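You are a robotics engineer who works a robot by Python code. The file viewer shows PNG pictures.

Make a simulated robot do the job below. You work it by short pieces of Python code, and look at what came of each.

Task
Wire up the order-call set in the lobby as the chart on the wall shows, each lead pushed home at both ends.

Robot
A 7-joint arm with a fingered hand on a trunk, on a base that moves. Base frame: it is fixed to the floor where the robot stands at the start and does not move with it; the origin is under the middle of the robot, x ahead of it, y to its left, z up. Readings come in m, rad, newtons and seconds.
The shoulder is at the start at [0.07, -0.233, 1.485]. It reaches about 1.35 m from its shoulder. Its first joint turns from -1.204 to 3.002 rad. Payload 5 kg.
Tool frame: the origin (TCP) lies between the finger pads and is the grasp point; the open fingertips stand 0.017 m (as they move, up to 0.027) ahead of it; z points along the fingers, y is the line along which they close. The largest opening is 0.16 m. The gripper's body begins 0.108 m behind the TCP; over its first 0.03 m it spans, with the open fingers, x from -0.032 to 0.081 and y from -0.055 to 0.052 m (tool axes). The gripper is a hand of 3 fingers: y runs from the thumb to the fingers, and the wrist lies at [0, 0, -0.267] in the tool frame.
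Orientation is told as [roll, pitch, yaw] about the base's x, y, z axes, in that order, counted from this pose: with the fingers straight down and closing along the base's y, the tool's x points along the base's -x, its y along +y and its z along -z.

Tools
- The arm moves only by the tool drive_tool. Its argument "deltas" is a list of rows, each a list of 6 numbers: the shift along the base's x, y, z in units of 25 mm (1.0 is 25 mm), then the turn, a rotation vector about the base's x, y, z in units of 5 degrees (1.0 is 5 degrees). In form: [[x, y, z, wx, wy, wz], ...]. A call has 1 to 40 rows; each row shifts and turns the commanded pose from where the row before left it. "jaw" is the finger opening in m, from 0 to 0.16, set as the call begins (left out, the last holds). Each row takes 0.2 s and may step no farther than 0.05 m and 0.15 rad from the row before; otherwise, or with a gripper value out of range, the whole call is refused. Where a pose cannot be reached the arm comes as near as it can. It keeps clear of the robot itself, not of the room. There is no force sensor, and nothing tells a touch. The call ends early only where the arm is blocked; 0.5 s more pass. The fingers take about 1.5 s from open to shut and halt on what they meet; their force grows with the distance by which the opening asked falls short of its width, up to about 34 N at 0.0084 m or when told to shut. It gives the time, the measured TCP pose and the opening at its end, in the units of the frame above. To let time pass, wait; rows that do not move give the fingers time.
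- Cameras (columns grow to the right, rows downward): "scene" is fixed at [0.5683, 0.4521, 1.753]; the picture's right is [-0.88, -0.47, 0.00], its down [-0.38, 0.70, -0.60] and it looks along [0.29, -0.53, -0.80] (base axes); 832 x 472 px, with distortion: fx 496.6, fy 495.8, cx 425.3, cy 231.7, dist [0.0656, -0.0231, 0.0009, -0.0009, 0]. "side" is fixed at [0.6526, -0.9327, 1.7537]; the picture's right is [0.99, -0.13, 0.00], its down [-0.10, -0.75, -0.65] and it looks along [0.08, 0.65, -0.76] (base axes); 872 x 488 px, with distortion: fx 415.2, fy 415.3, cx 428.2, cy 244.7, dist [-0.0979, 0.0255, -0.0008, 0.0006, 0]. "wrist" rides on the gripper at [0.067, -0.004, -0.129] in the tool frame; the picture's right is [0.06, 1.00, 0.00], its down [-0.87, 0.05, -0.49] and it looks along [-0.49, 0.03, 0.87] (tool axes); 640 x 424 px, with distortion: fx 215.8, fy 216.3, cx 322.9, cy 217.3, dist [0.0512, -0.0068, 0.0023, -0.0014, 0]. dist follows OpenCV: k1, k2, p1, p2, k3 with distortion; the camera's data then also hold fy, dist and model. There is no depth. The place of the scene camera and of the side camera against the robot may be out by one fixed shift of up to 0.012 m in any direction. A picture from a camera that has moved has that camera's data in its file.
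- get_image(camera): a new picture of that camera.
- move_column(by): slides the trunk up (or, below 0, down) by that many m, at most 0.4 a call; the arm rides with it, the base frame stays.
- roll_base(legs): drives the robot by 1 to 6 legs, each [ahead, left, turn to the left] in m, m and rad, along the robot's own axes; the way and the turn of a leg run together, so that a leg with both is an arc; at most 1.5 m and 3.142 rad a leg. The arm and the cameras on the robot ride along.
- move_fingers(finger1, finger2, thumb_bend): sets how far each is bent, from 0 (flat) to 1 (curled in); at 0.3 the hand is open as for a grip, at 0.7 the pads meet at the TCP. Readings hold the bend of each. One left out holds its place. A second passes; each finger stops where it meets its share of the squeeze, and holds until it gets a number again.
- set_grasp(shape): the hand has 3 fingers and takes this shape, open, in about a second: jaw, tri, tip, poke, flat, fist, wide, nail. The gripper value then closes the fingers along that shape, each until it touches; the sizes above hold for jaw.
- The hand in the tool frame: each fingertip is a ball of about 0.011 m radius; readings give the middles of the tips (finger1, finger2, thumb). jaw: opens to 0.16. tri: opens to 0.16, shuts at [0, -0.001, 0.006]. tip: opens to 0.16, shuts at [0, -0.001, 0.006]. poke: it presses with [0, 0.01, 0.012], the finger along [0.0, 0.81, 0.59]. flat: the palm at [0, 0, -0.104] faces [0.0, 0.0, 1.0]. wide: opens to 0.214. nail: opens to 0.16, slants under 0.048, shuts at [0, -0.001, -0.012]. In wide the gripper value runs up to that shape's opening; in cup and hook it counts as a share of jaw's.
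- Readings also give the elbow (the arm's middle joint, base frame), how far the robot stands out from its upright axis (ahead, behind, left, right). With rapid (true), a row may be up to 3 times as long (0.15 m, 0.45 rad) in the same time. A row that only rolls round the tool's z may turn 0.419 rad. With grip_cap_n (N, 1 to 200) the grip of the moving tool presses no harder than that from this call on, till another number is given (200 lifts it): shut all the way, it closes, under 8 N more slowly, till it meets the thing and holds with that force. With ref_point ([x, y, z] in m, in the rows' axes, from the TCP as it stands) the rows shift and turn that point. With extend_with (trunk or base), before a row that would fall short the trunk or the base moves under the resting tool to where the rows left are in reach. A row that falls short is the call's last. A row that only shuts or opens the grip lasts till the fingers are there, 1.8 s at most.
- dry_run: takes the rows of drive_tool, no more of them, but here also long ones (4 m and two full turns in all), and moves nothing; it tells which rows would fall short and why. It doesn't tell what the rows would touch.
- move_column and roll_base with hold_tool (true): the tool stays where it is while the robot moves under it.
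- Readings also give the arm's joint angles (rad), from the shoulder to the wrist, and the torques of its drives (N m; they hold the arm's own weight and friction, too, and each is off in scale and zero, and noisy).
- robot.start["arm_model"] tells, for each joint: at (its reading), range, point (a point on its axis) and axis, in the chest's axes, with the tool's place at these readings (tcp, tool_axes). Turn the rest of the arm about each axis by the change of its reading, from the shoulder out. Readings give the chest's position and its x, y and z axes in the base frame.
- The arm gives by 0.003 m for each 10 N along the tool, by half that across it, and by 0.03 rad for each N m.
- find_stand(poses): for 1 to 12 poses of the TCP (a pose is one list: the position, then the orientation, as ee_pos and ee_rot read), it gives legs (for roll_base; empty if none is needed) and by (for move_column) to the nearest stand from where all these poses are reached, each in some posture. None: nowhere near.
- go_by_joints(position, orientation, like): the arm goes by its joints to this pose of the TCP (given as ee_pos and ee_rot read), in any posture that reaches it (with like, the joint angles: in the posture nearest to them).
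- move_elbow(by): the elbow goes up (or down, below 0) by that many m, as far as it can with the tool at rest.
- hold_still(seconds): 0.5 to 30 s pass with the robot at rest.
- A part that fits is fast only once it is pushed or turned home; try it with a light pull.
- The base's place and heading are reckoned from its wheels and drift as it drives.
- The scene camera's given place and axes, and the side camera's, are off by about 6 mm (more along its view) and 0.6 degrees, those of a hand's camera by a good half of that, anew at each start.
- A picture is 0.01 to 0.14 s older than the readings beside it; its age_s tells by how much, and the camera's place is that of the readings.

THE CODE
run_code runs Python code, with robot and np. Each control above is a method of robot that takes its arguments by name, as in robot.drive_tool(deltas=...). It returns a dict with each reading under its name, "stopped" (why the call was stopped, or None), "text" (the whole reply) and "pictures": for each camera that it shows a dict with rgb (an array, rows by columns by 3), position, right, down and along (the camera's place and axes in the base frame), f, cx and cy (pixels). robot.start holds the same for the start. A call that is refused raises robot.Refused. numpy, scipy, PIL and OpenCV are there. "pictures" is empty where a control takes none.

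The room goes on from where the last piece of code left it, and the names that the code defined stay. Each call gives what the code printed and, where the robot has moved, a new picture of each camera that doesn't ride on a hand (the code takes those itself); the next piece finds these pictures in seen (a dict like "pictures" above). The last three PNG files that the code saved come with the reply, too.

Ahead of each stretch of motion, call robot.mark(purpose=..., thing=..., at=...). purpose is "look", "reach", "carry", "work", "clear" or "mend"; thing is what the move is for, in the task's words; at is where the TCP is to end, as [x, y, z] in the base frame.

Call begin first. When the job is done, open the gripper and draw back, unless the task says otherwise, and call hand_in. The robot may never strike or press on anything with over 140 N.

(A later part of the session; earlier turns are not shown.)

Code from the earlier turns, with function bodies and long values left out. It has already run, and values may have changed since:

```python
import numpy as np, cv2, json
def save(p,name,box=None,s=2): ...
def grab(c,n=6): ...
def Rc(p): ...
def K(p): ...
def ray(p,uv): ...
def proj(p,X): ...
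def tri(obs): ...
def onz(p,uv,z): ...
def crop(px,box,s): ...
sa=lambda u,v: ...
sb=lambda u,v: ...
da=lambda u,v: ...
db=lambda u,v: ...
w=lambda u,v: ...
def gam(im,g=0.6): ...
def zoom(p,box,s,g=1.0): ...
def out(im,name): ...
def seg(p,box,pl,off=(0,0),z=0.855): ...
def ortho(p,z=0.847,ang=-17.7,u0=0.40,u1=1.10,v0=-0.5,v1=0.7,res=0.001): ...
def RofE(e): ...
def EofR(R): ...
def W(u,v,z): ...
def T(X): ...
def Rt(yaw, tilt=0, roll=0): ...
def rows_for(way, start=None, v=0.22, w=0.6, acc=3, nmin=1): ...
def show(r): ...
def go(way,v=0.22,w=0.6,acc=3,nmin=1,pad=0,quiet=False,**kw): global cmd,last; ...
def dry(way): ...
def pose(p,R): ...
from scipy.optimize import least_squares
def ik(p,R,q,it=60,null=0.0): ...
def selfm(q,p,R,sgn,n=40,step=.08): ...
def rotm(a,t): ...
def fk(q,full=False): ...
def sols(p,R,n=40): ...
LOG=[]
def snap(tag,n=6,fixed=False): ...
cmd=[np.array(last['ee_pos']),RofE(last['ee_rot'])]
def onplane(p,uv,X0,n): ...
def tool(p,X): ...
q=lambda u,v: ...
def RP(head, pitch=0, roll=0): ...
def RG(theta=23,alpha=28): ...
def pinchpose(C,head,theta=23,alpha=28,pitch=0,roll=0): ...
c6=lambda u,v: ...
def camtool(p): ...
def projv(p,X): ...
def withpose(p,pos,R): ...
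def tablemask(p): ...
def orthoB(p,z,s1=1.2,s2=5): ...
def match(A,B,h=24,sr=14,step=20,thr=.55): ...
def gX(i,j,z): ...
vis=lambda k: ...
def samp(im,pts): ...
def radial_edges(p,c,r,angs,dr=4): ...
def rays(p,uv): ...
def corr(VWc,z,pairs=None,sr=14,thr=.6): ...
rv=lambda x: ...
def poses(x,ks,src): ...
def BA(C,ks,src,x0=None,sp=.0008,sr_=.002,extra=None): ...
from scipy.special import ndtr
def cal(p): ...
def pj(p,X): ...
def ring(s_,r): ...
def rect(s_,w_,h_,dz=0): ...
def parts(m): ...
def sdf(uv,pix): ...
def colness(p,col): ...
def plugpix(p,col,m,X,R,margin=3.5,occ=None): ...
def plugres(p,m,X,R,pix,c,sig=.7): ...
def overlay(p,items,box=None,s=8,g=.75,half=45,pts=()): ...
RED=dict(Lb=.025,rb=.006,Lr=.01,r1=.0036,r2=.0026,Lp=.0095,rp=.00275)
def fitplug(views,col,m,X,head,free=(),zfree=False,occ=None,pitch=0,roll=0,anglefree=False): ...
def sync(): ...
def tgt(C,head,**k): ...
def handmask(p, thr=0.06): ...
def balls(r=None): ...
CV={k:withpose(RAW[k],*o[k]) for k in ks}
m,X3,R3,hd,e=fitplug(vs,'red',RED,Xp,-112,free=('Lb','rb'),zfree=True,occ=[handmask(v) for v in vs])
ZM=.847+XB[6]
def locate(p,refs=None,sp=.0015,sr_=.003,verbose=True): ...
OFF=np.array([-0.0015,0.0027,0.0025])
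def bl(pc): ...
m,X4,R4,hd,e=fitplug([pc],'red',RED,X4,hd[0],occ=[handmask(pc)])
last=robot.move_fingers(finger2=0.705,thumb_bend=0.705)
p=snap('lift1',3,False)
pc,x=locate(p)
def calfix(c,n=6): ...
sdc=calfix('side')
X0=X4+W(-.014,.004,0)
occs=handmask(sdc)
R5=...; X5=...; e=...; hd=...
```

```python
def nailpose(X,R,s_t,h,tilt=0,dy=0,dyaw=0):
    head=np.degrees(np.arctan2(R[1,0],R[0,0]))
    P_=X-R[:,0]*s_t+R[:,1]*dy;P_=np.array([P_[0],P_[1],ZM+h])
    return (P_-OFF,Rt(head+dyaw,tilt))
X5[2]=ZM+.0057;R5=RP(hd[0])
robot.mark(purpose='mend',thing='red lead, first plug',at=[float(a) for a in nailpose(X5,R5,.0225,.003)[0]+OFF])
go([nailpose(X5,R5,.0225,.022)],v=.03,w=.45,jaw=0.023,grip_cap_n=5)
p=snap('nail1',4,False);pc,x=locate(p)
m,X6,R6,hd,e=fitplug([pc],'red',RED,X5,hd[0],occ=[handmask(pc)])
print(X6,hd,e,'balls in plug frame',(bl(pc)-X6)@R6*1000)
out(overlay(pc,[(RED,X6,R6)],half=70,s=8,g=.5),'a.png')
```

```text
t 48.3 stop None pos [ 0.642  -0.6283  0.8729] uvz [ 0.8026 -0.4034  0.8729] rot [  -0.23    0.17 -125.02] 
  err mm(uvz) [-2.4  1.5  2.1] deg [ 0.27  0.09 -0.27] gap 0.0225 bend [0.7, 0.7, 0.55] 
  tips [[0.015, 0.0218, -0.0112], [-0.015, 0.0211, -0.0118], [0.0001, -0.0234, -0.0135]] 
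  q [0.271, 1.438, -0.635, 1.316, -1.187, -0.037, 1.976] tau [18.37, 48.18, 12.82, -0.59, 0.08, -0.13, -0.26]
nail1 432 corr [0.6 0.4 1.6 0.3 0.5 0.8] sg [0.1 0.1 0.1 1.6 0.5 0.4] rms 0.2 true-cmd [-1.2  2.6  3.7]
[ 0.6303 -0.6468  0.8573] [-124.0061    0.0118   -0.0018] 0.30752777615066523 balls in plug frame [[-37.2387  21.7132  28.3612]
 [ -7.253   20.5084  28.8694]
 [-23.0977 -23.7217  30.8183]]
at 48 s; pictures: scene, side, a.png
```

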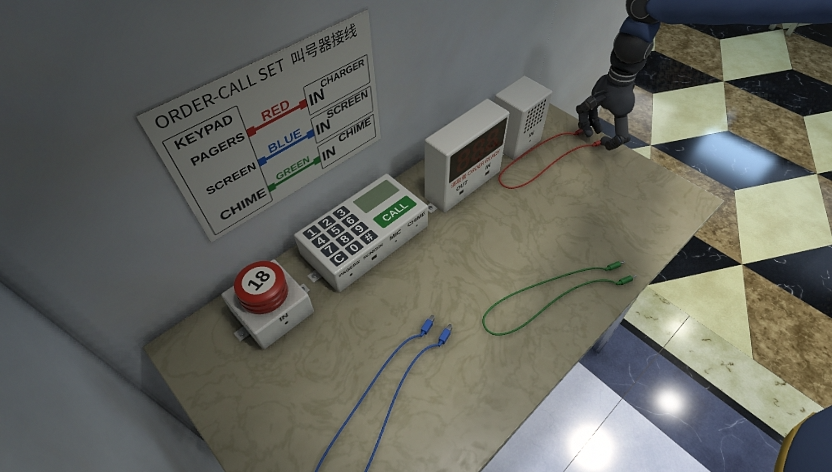

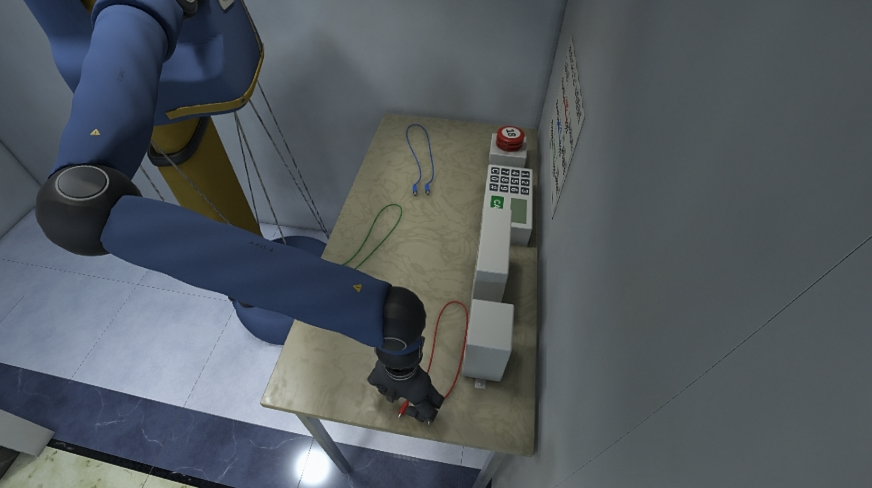

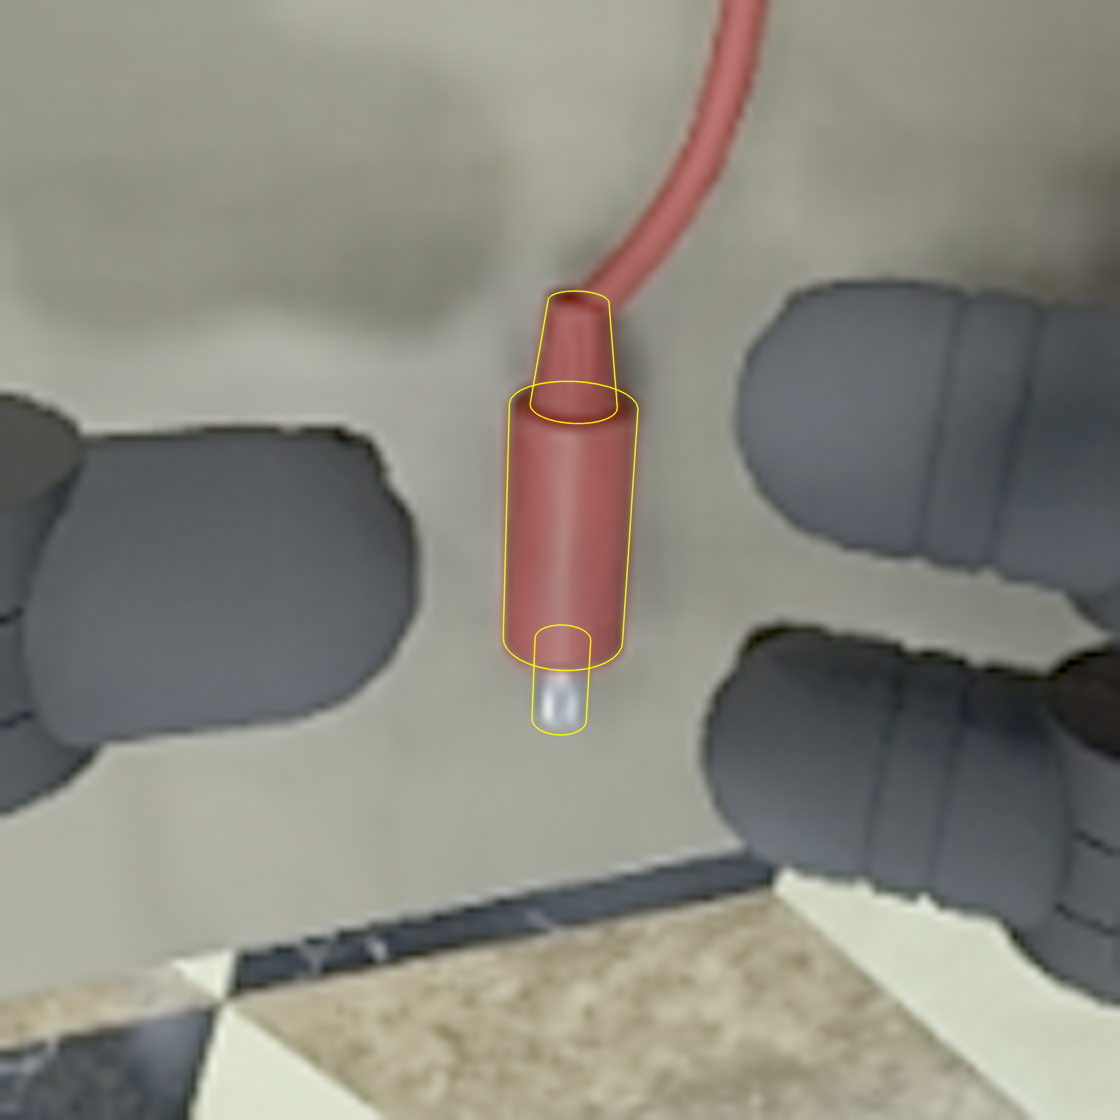

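```python
RED.update(Lb=.0242,rb=.0058)
OFF=np.array([-0.0012,0.0026,0.0033])
robot.mark(purpose='reach',thing='red lead, first plug',at=[float(a) for a in nailpose(X6,R6,.022,.002)[0]+OFF])
go([nailpose(X6,R6,.022,.0005,dy=.0004)],v=.025,acc=2)
p=snap('nail2',3,False);pc,x=locate(p);print('h',pc['ee'][2]-ZM,'balls',(bl(pc)-X6)@R6*1000)
go([tuple(cmd)],acc=1,jaw=0.0,grip_cap_n=5)
p=snap('nail3',3,False);pc,x=locate(p);print('h',pc['ee'][2]-ZM,'balls',(bl(pc)-X6)@R6*1000)
out(overlay(pc,[(RED,X6,R6)],half=60,s=9,g=.5),'a.png')
```

```text
t 49.7 stop None pos [ 0.6425 -0.6282  0.8502] uvz [ 0.8031 -0.4031  0.8502] rot [   0.06    0.11 -124.5 ] 
  err mm(uvz) [-2.5  2.6  1.7] deg [ 0.06 -0.11 -0.5 ] gap 0.0225 bend [0.7, 0.7, 0.55] 
  tips [[0.015, 0.0218, -0.0112], [-0.015, 0.0211, -0.0118], [0.0001, -0.0234, -0.0135]] 
  q [0.305, 1.421, -0.696, 1.293, -1.154, -0.04, 1.957] tau [19.33, 47.25, 12.89, -0.9, 0.08, -0.24, -0.25]
nail2 288 corr [ 0.2 -0.3  1.7 -0.2  1.1  2. ] sg [0.1 0.1 0.1 1.9 0.7 0.6] rms 0.17 true-cmd [-1.4  2.9  3.4]
h 0.000611929587986948 balls [[-37.0384  21.9765   5.8302]
 [ -7.0429  21.0749   6.3868]
 [-22.439  -23.3231   8.0978]]
t 51.1 stop None pos [ 0.6425 -0.628   0.8506] uvz [ 0.803  -0.4029  0.8506] rot [   0.06    0.11 -124.5 ] 
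  err mm(uvz) [-2.6  2.8  2.1] deg [ 0.06 -0.11 -0.5 ] gap 0.0042 bend [0.75, 0.73, 0.58] 
  tips [[0.0148, 0.0075, -0.0099], [-0.0156, 0.0143, -0.012], [0.0003, -0.0182, -0.0134]] 
  q [0.305, 1.421, -0.696, 1.293, -1.154, -0.04, 1.957] tau [18.61, 46.8, 12.47, -0.75, -0.16, -0.17, -0.21]
nail3 312 corr [ 0.3 -0.4  1.7  0.4  1.7  1.9] sg [0.1 0.1 0.1 1.9 0.7 0.5] rms 0.17 true-cmd [-1.3  3.1  3.8]
h 0.0009719111493322607 balls [[-37.0721   7.6571   4.8815]
 [ -6.6235  14.2518   6.9308]
 [-22.7416 -18.1386   8.3748]]
at 51 s; pictures: scene, side, a.png
```

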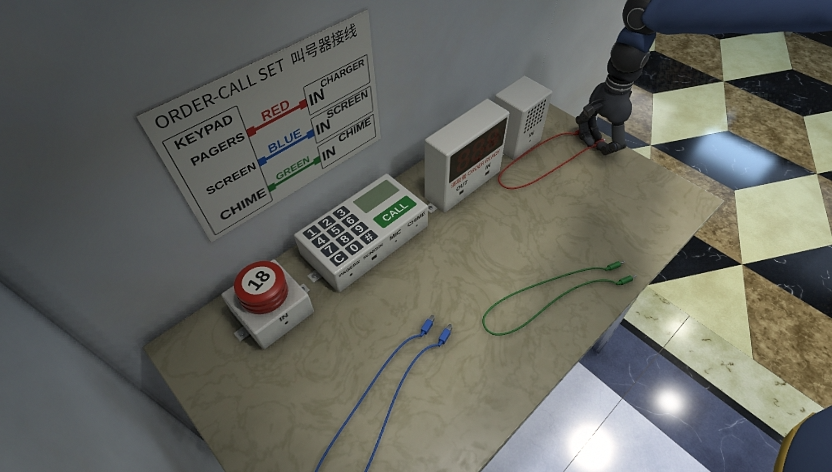

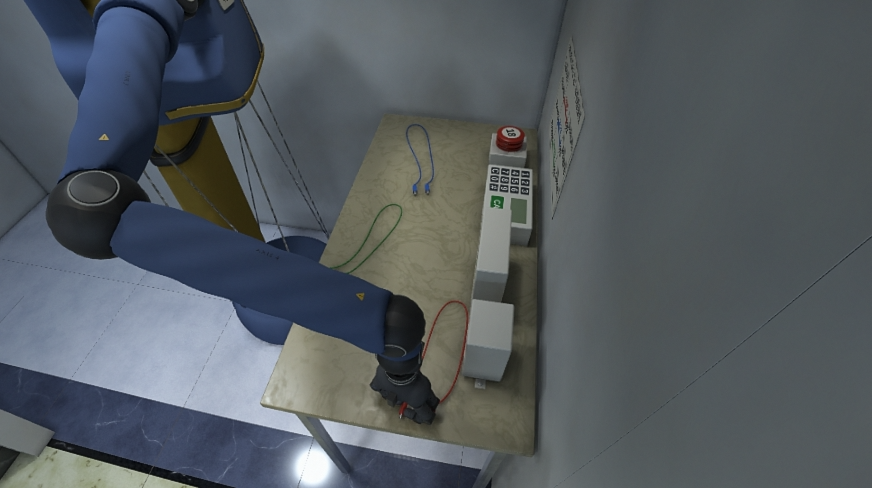

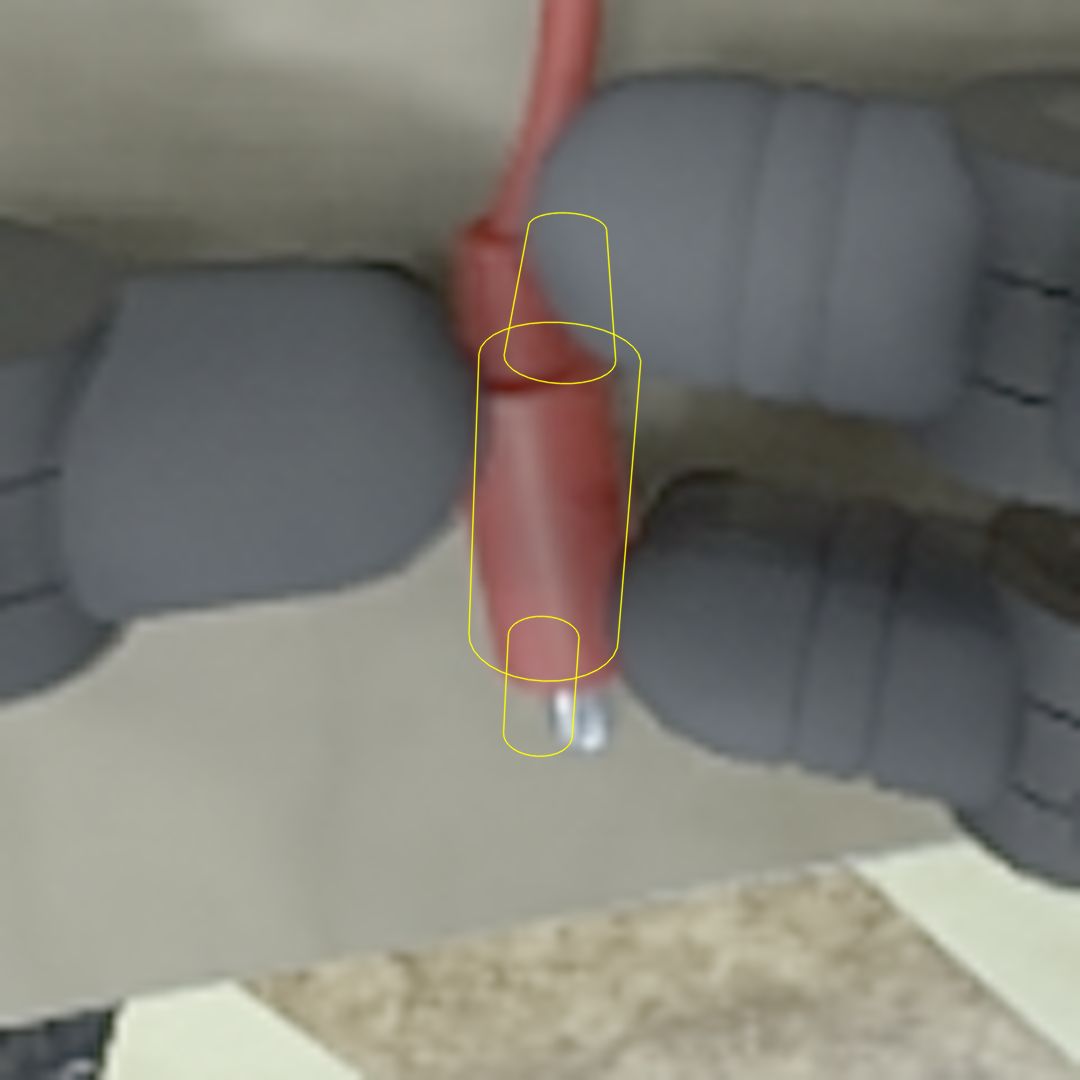

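```python
last=robot.hold_still(seconds=0.5);show(last)
p=snap('nail4',4,False);pc,x=locate(p)
m,X7,R7,hd,e=fitplug([pc],'red',RED,X6,-115,occ=[handmask(pc)])
print(X7,hd,e,'balls in plug frame',(bl(pc)-X7)@R7*1000)
out(overlay(pc,[(RED,X7,R7)],half=60,s=9,g=.5),'a.png')
```

```text
t 51.9 stop None pos [ 0.6425 -0.6279  0.8506] uvz [ 0.803  -0.4028  0.8506] rot [   0.17    0.11 -124.5 ] 
  err mm(uvz) [-2.6  2.9  2.1] deg [-0.   -0.21 -0.5 ] gap 0.0038 bend [0.75, 0.73, 0.59] 
  tips [[0.0147, 0.0072, -0.011], [-0.0156, 0.0135, -0.0112], [0.0, -0.0161, -0.013]] 
  q [0.305, 1.421, -0.696, 1.293, -1.154, -0.04, 1.957] tau [18.37, 46.76, 12.49, -1.1, 0.0, -0.23, -0.27]
nail4 308 corr [ 0.3 -0.5  1.5  1.2  3.6  2.2] sg [0.1 0.1 0.1 2.2 0.7 0.6] rms 0.16 true-cmd [-1.3  3.1  3.6]
[ 0.6338 -0.6458  0.8626] [-113.5602   -0.0101   -0.001 ] 1.3044954819884438 balls in plug frame [[-32.6588  11.1896   0.5953]
 [ -1.7147  11.6901   0.7671]
 [-22.5919 -14.4546   2.5989]]
at 52 s; pictures: scene, side, a.png
```

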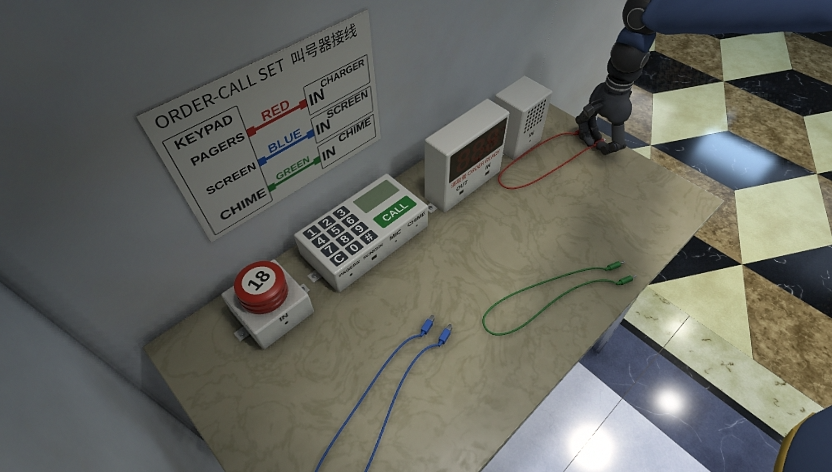

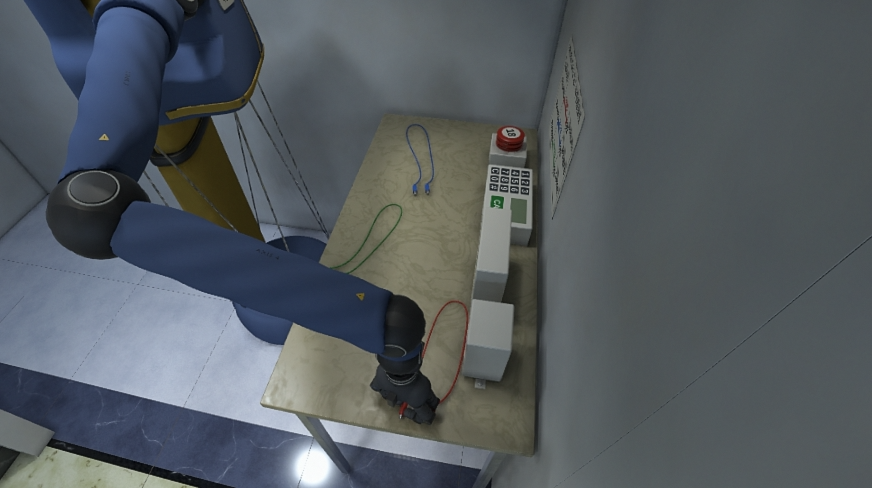

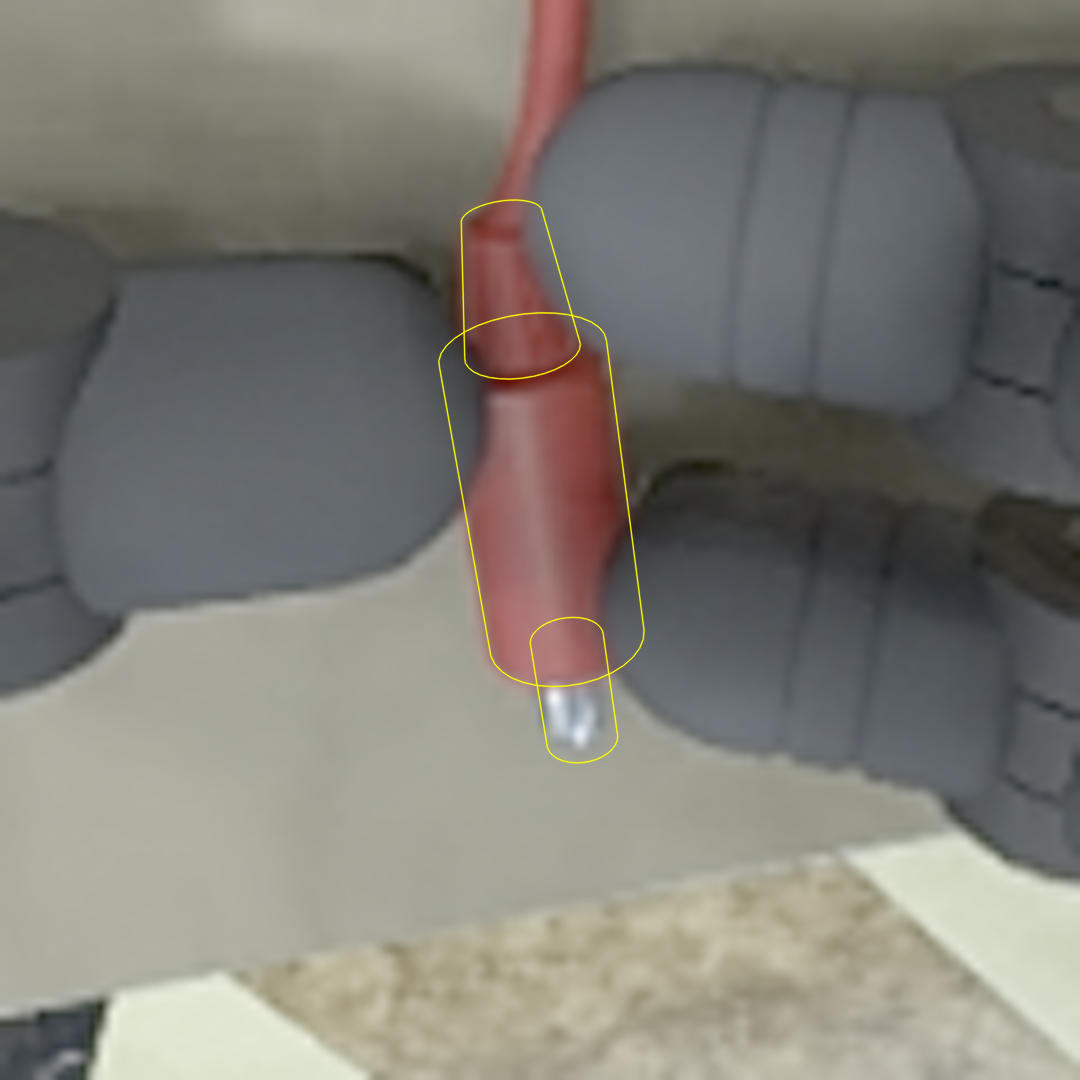

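```python
def fingermask(pc,grow=1.2,dirs=None):
    H,Wd=pc['f32'].shape[:2];m=np.zeros((H*4,Wd*4),np.uint8)
    for k,t in enumerate(pc['tips']):
        t=t*[0,1,1]+[[.015,0,0],[-.015,0,0],[0,0,0]][k];sgn=1 if k<2 else -1
        ang=np.radians(72 if t[2]<-.005 else 35)
        for u_ in np.linspace(0,1,12):
            c=t+u_*.027*np.array([0,sgn*np.sin(ang),-np.cos(ang)]);r=(.0106 if k<2 else .0119)+.0015*u_
            X=pc['ee']+pc['R']@c;d=np.linalg.norm(X-pc['position'])
            cv2.circle(m,tuple(int(a) for a in (pj(pc,X)+.5)*4),int(4*(pc['f']*r/d*1.02+grow)),1,-1)
    return m[2::4,2::4]>0
m,X7,R7,hd,e=fitplug([pc],'red',RED,X6,-115,occ=[fingermask(pc)])
print(X7,hd,e,'balls in plug frame',(bl(pc)-X7)@R7*1000,(X7-X6)@R6*1000)
im=overlay(pc,[(RED,X7,R7)],box=(265,160,385,280),s=9,g=.5)
fm=cv2.resize(fingermask(pc)[160:280,265:385].astype(np.uint8),None,fx=9,fy=9,interpolation=0)
im[fm>0,2]=160
out(im,'a.png')
out(zoom(grab('side'),(360,360,460,440),12,.5),'b.png')
```

```text
[ 0.6331 -0.6467  0.8611] [-114.1138   -0.0175    0.0012] 1.1085443560921633 balls in plug frame [[-33.8562  11.0947   2.0217]
 [ -2.9184  11.8942   2.1975]
 [-23.5422 -14.451    4.0276]] [-1.7475  2.2763  3.8074]
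at 52 s; pictures: a.png, b.png
```

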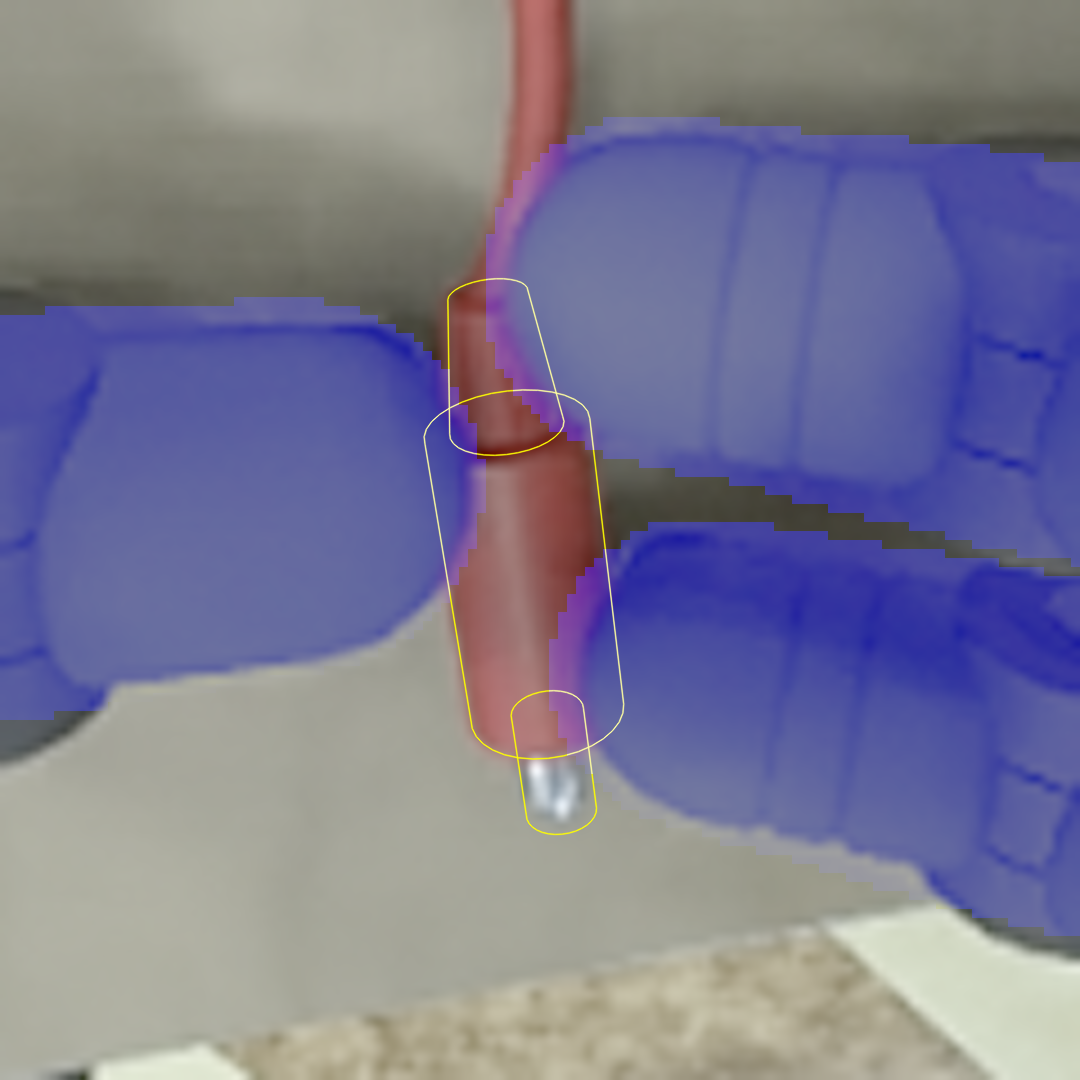

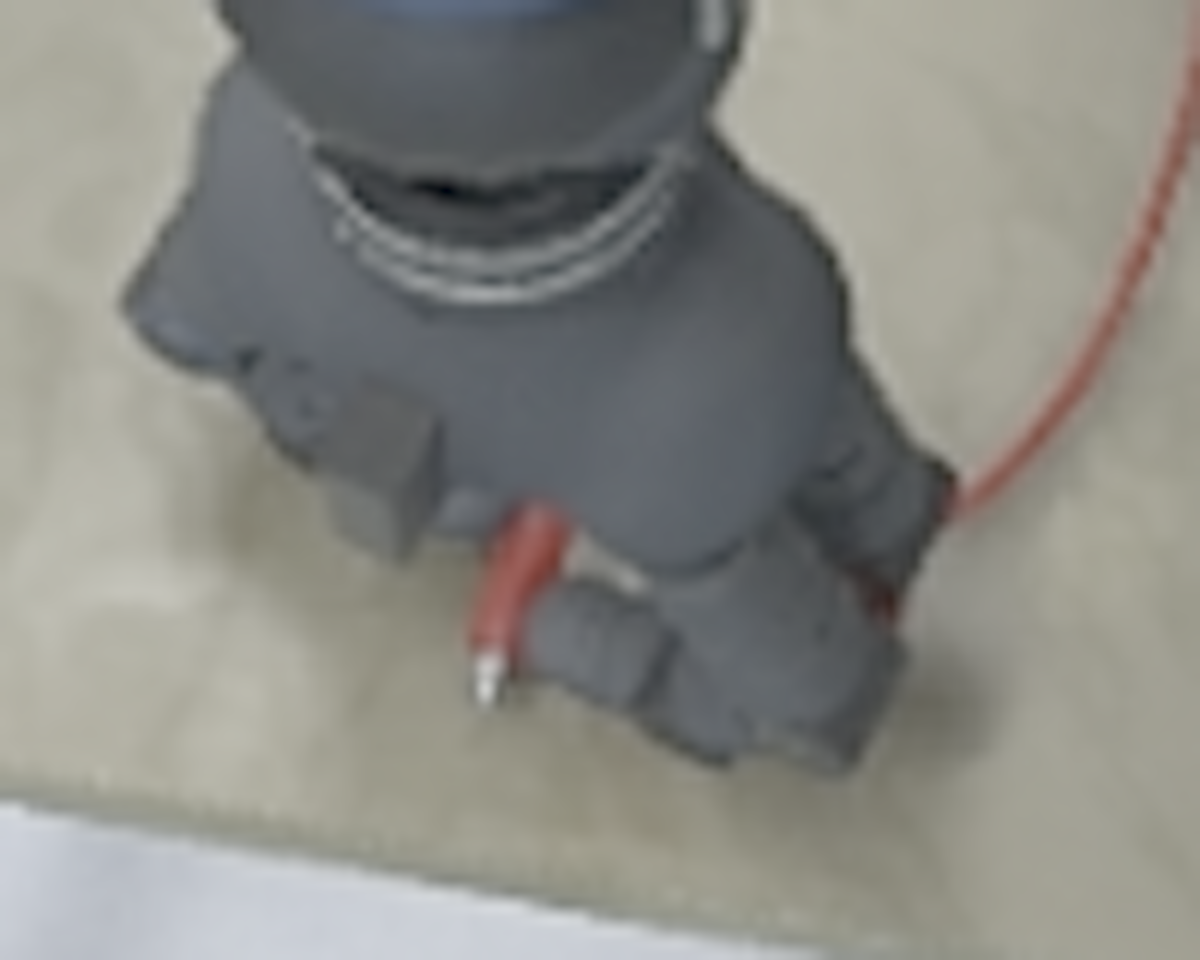

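```python
robot.mark(purpose='mend',thing='grip on the red plug',at=[0.643,-0.624,0.852])
X7b=X6+R6[:,1]*.0024+R6[:,0]*.0005;R7b=RP(-114)
go([(cmd[0]+[0,0,.001],cmd[1])],acc=1,pad=1,jaw=0.026)
go([nailpose(X7b,R7b,.023,.003,dyaw=9)],v=.02,w=.35,acc=2)
p=snap('nail5',4,False);pc,x=locate(p)
m,X8,R8,hd,e=fitplug([pc],'red',RED,X7b,-114,occ=[fingermask(pc)])
print(X8,hd,e,'h',pc['ee'][2]-ZM,'balls in plug frame',(bl(pc)-X8)@R8*1000)
out(overlay(pc,[(RED,X8,R8)],half=60,s=9,g=.5),'a.png')
```

```text
t 52.7 stop None pos [ 0.6422 -0.6286  0.8504] uvz [ 0.8029 -0.4036  0.8504] rot [   0.06    0.11 -124.5 ] 
  err mm(uvz) [-2.7  2.1  0.9] deg [ 0.06 -0.11 -0.5 ] gap 0.0224 bend [0.69, 0.69, 0.53] 
  tips [[0.0154, 0.0223, -0.0124], [-0.0149, 0.0228, -0.0114], [-0.0004, -0.025, -0.0139]] 
  q [0.305, 1.421, -0.696, 1.293, -1.154, -0.04, 1.957] tau [18.92, 47.64, 13.08, -0.65, 0.14, -0.16, -0.2]
t 54.3 stop None pos [ 0.6406 -0.6271  0.8519] uvz [ 0.8009 -0.4027  0.8519] rot [  -0.11    0.11 -105.08] 
  err mm(uvz) [-2.8  2.4  0.9] deg [ 0.14  0.08 -0.08] gap 0.0258 bend [0.69, 0.69, 0.54] 
  tips [[0.0152, 0.0238, -0.0116], [-0.0149, 0.0228, -0.0114], [-0.0004, -0.025, -0.0139]] 
  q [0.323, 1.428, -0.723, 1.299, -1.15, -0.033, 1.627] tau [19.71, 46.99, 13.03, -1.3, -0.04, -0.25, -0.19]
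nail5 287 corr [ 0.9 -1.   1.9 -2.  -0.1 -0.8] sg [0.1 0.1 0.1 2.1 1.  0.5] rms 0.17 true-cmd [-1.1  2.1  2.8]
[ 0.6316 -0.6467  0.8606] [-115.4491   -0.0441    0.0148] 0.6211248203976688 h 0.0024569165700469853 balls in plug frame [[-40.169   21.6176   4.7002]
 [-10.3767  26.0265   4.5198]
 [-16.0802 -23.5939   7.0953]]
at 54 s; pictures: scene, side, a.png
```

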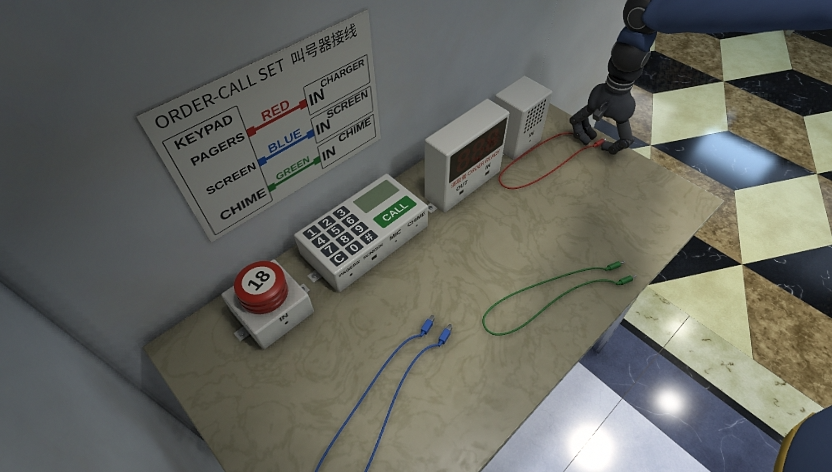

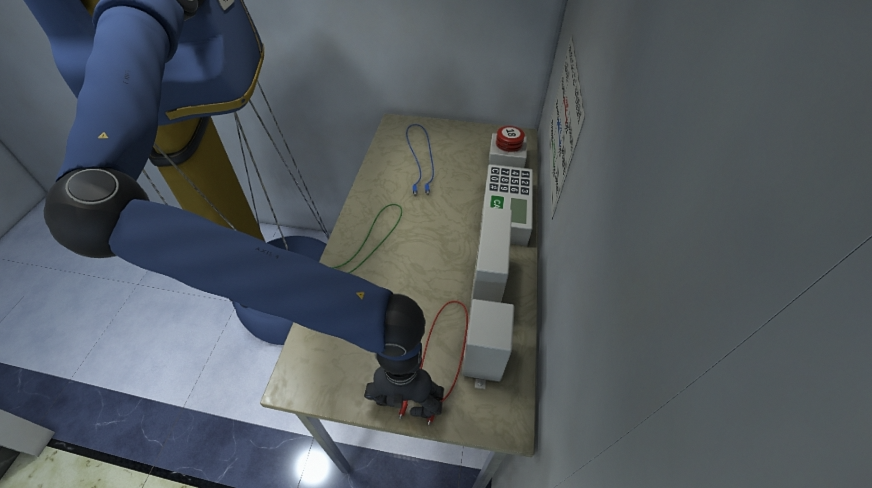

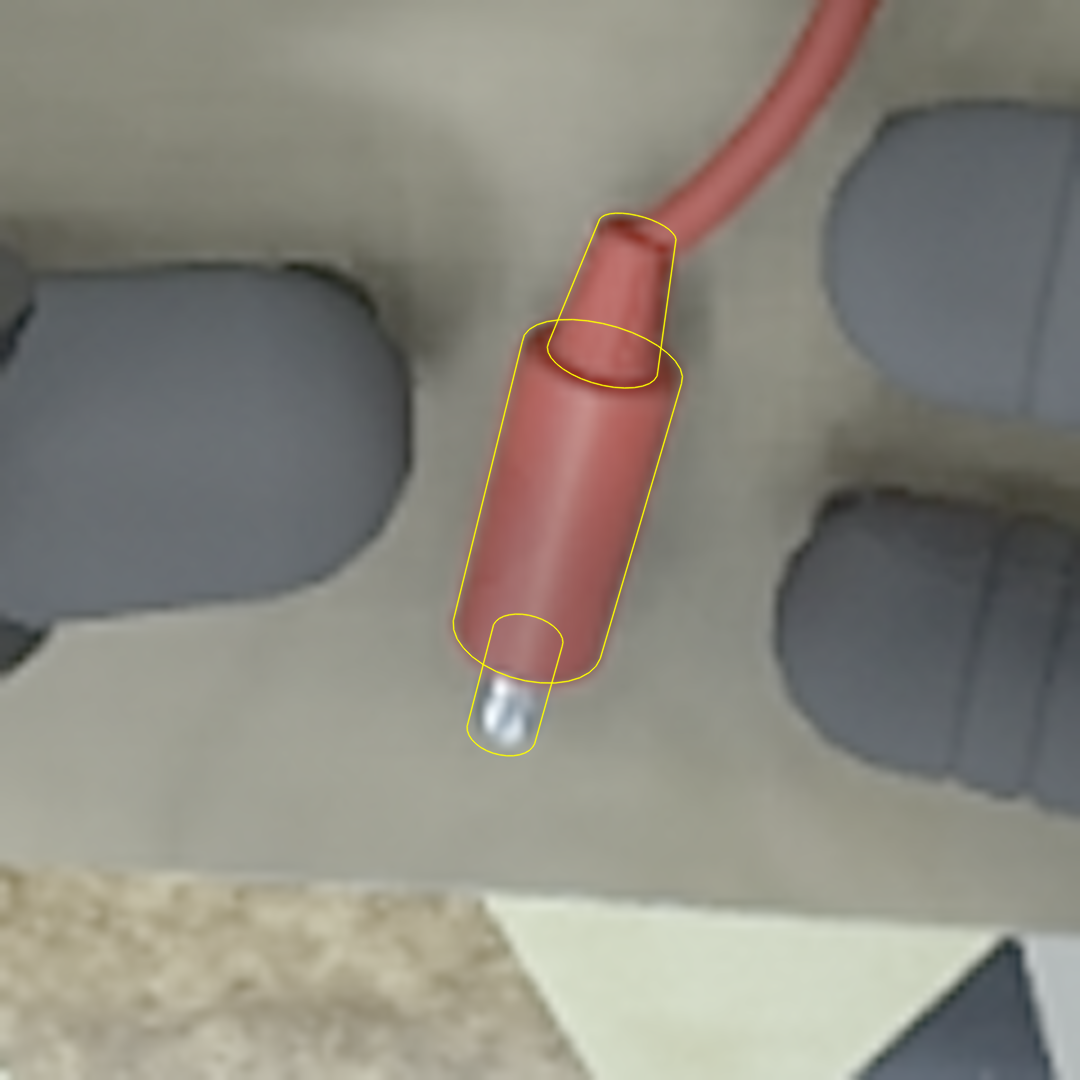

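```python
def plugres(p,m,X,R,pix,c,sig=.8):
    pr=[pj(p,np.vstack(q)@R.T+X) for q in parts(m)[:2]]
    return ndtr(-(np.minimum(sdf(pr[0],pix),sdf(pr[1],pix))-m.get('dil',0)*1000)/sig)-c
def hz(m): return m['hb']/2 if 'hb' in m else m['rb']
def fitflat(views,col,m,X,head,free=(),occ=None,zfree=False):
    m=dict(m);x=np.r_[X[:2],head,0,[m[k] for k in free]]
    def un(x):
        mm=dict(m);mm.update(zip(free,x[4:]));return mm,np.r_[x[:2],ZM+hz(mm)+(x[3] if zfree else 0)],RP(x[2])
    for it in range(3):
        D=[plugpix(p,col,*un(x),occ=None if occ is None else occ[i]) for i,p in enumerate(views)]
        def f(x):
            return np.r_[np.concatenate([plugres(p,*un(x),*d) for p,d in zip(views,D)])/.15,x[3]/.005]
        r=least_squares(f,x,x_scale=np.r_[.001,.001,1,.001,[.001]*len(free)],loss='soft_l1');x=r.x
    return un(x)+(x[2],np.sqrt(np.mean(r.fun**2)))
RED['dil']=0.0002
L={l['tag']:l for l in LOG}
vs=[locate(L[k],verbose=False)[0] for k in['hover1','open2','pre2','down1']]
m,X_,R_,hd_,e=fitflat(vs,'red',RED,X3,-112.7,free=('Lb','rb','dil','Lr','r1','r2'),occ=[fingermask(v)|(handmask(v)) for v in vs],zfree=True);print(m,X_,hd_,e)
m,X8,R8,hd,e=fitflat([pc],'red',m,X7b,-115.4,free=('Lb','rb','Lr','r1','r2'),occ=[fingermask(pc)]);print(m,X8,hd,e)
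print('balls in plug frame',(bl(pc)-X8)@R8*1000)
out(overlay(pc,[(m,X8,R8)],half=40,s=13,g=.7),'a.png')
```

```text
{'Lb': np.float64(0.02473065295494681), 'rb': np.float64(0.005658662911653705), 'Lr': np.float64(0.01026298135756359), 'r1': np.float64(0.004339761815749962), 'r2': np.float64(0.0023014863047495027), 'Lp': 0.0095, 'rp': 0.00275, 'dil': np.float64(0.0003514750130655934)} [ 0.6509 -0.654   0.856 ] -112.84801894213847 0.48940865518228804
{'Lb': np.float64(0.02464385309207378), 'rb': np.float64(0.005739012161477763), 'Lr': np.float64(0.0050332236716626655), 'r1': np.float64(0.004251281056164058), 'r2': np.float64(0.003928328600311511), 'Lp': 0.0095, 'rp': 0.00275, 'dil': np.float64(0.0003514750130655934)} [ 0.631 -0.649  0.857] -115.30694554461381 0.3204478753488979
balls in plug frame [[-42.5206  21.2647   8.2872]
 [-12.7176  25.5996   8.085 ]
 [-18.5422 -24.0071  10.652 ]]
at 54 s; pictures: a.png
```

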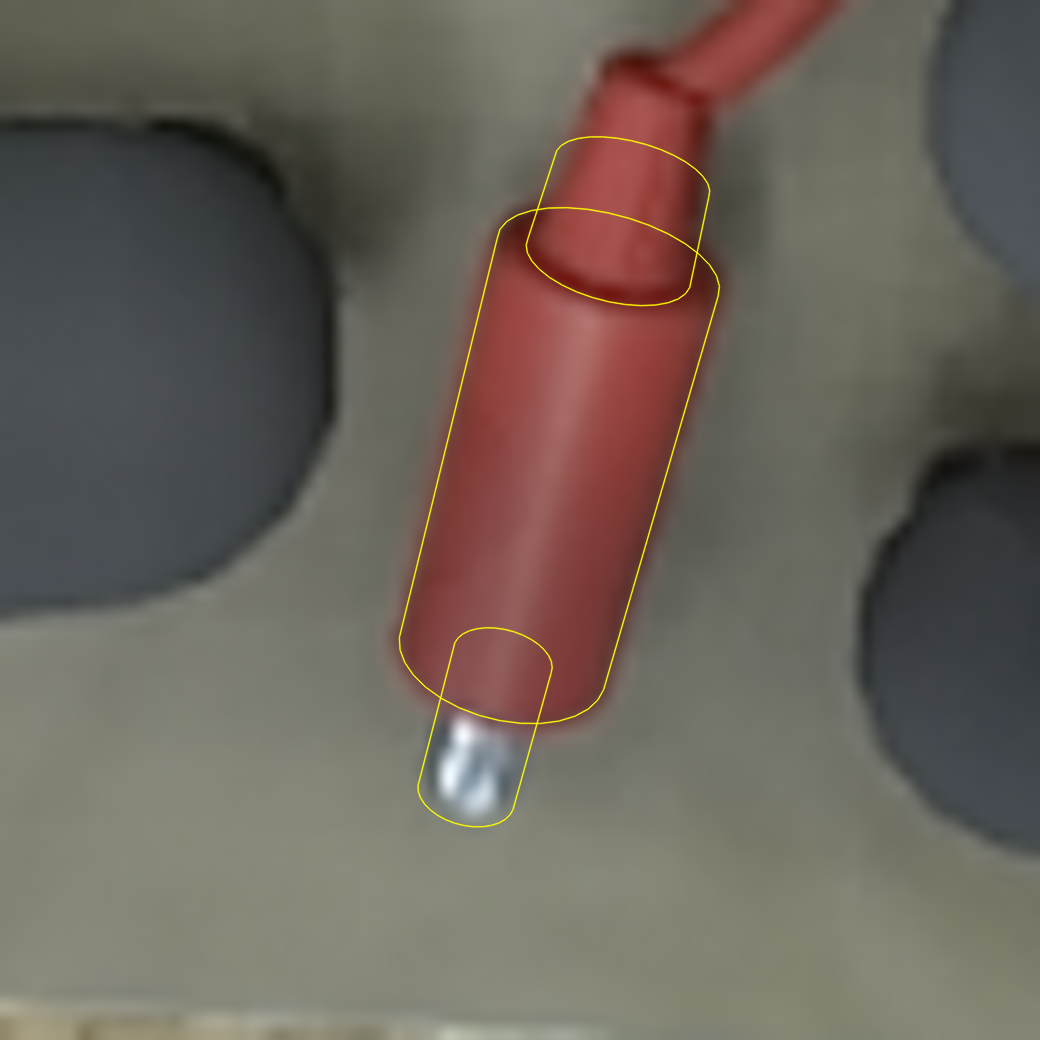

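```python
RED.update(Lb=.0248,rb=.0057,Lr=.010,r1=.0042,r2=.0027,dil=.00035,Lp=.0093)
robot.mark(purpose='reach',thing='red lead, first plug',at=[0.640,-0.629,0.85])
go([(cmd[0]+R8[:,0]*.0014-R8[:,1]*.0008+[0,0,-.0036],cmd[1])],v=.02,acc=1)
go([tuple(cmd)],acc=1,pad=2,jaw=0.003,grip_cap_n=8)
p=snap('nail6',3,False);pc,x=locate(p)
m,X9,R9,hd,e=fitflat([pc],'red',RED,X8,-115.4,occ=[fingermask(pc)]);print(X9,hd,e)
print('h',pc['ee'][2]-ZM,'balls in plug frame',(bl(pc)-X9)@R9*1000)
out(overlay(pc,[(RED,X9,R9)],half=50,s=10,g=.6),'a.png')
```

```text
t 54.8 stop None pos [ 0.6402 -0.6298  0.8497] uvz [ 0.8014 -0.4053  0.8497] rot [  -0.11    0.11 -105.2 ] 
  err mm(uvz) [-1.4  0.9  2.3] deg [ 0.14  0.08 -0.19] gap 0.0258 bend [0.69, 0.69, 0.54] 
  tips [[0.0152, 0.0238, -0.0116], [-0.0149, 0.0228, -0.0114], [-0.0004, -0.025, -0.0139]] 
  q [0.321, 1.424, -0.724, 1.293, -1.147, -0.031, 1.625] tau [18.91, 47.16, 12.85, -1.03, 0.12, -0.17, -0.2]
t 56.8 stop None pos [ 0.6402 -0.6296  0.8498] uvz [ 0.8013 -0.4052  0.8498] rot [  -0.11    0.11 -105.2 ] 
  err mm(uvz) [-1.4  1.1  2.4] deg [ 0.14  0.08 -0.19] gap 0.0048 bend [0.75, 0.73, 0.58] 
  tips [[0.0149, 0.0085, -0.0107], [-0.0151, 0.0143, -0.0125], [-0.0002, -0.017, -0.0123]] 
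  q [0.321, 1.424, -0.724, 1.293, -1.147, -0.033, 1.625] tau [18.37, 46.78, 12.57, -1.32, 0.06, -0.31, -0.21]
nail6 295 corr [ 0.2  0.5  1.1 -2.4 -0.3 -0.3] sg [0.1 0.1 0.1 2.1 1.  0.5] rms 0.14 true-cmd [-0.8  2.   3.5]
[ 0.6354 -0.6519  0.857 ] -97.3962127350674 1.1171084821630668
h -0.0003780094557133129 balls in plug frame [[-36.8392  12.499    4.6089]
 [ -6.3292  14.1664   6.4097]
 [-25.3483 -14.8162   6.241 ]]
at 57 s; pictures: scene, side, a.png
```

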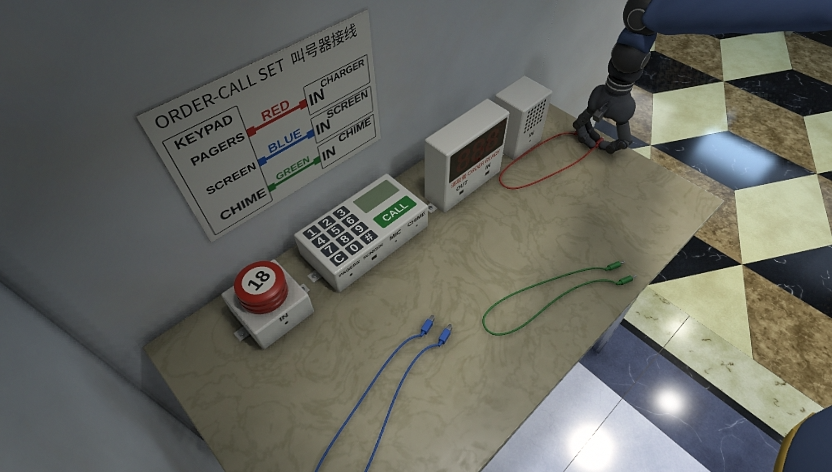

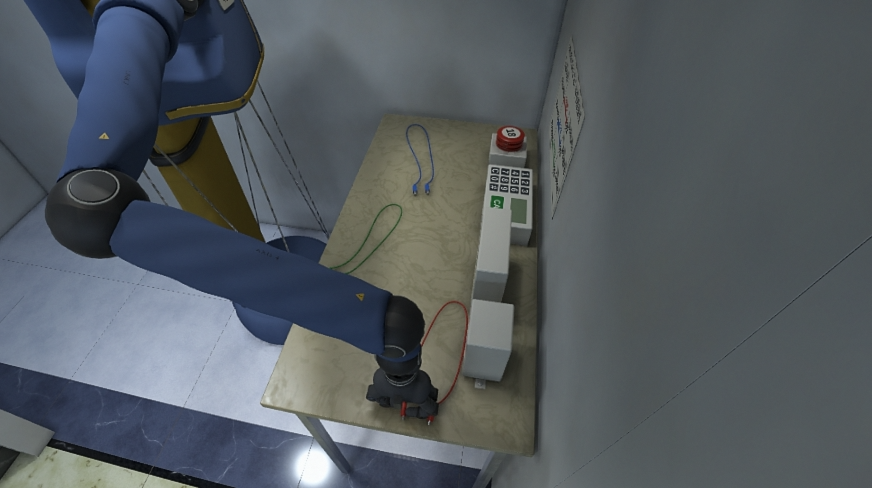

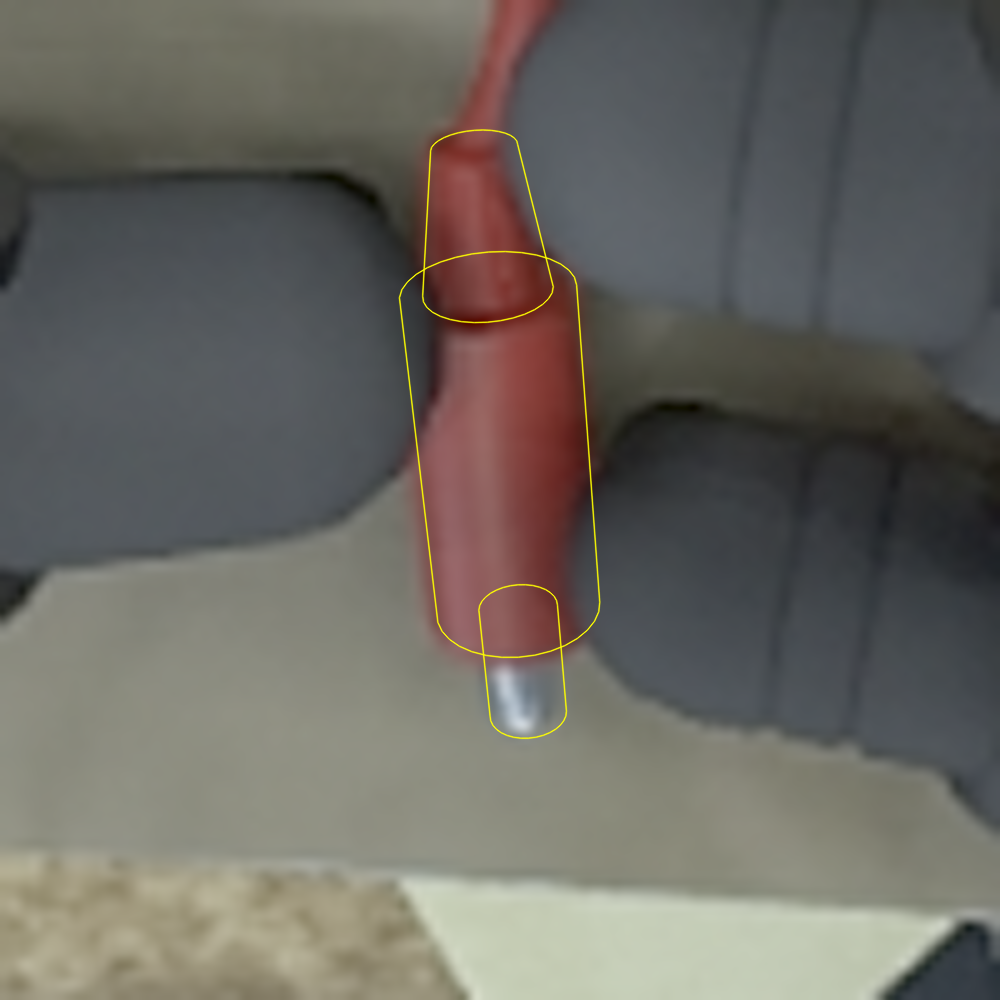

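```python
robot.mark(purpose='mend',thing='grip on the red plug',at=[0.641,-0.625,0.85])
go([tuple(cmd)],acc=1,jaw=0.018,quiet=True)
Rn=Rt(-100)
go([(cmd[0]+Rn[:,0]*.0045-Rn[:,1]*.0005,Rn)],v=.02,w=.3,acc=1,quiet=True)
p=snap('nail7',3,False);pc,x=locate(p)
m,X9,R9,hd,e=fitflat([pc],'red',RED,X9,-99,occ=[fingermask(pc)]);print(X9,hd,e)
print('h',pc['ee'][2]-ZM,'balls in plug frame',(bl(pc)-X9)@R9*1000)
out(overlay(pc,[(RED,X9,R9)],half=50,s=10,g=.6),'a.png')
```

```text
nail7 273 corr [ 0.  -0.4  0.5 -3.   0.1  0.4] sg [0.1 0.1 0.1 2.1 1.1 0.5] rms 0.17 true-cmd [-1.2  2.2  3.1]
[ 0.6344 -0.6517  0.857 ] -101.32414452601672 0.6266201787196765
h -0.0008481561546213046 balls in plug frame [[-43.2118  18.9569   5.686 ]
 [-13.7362  20.6516   4.9802]
 [-27.6514 -20.0846   6.2244]]
at 59 s; pictures: scene, side, a.png
```

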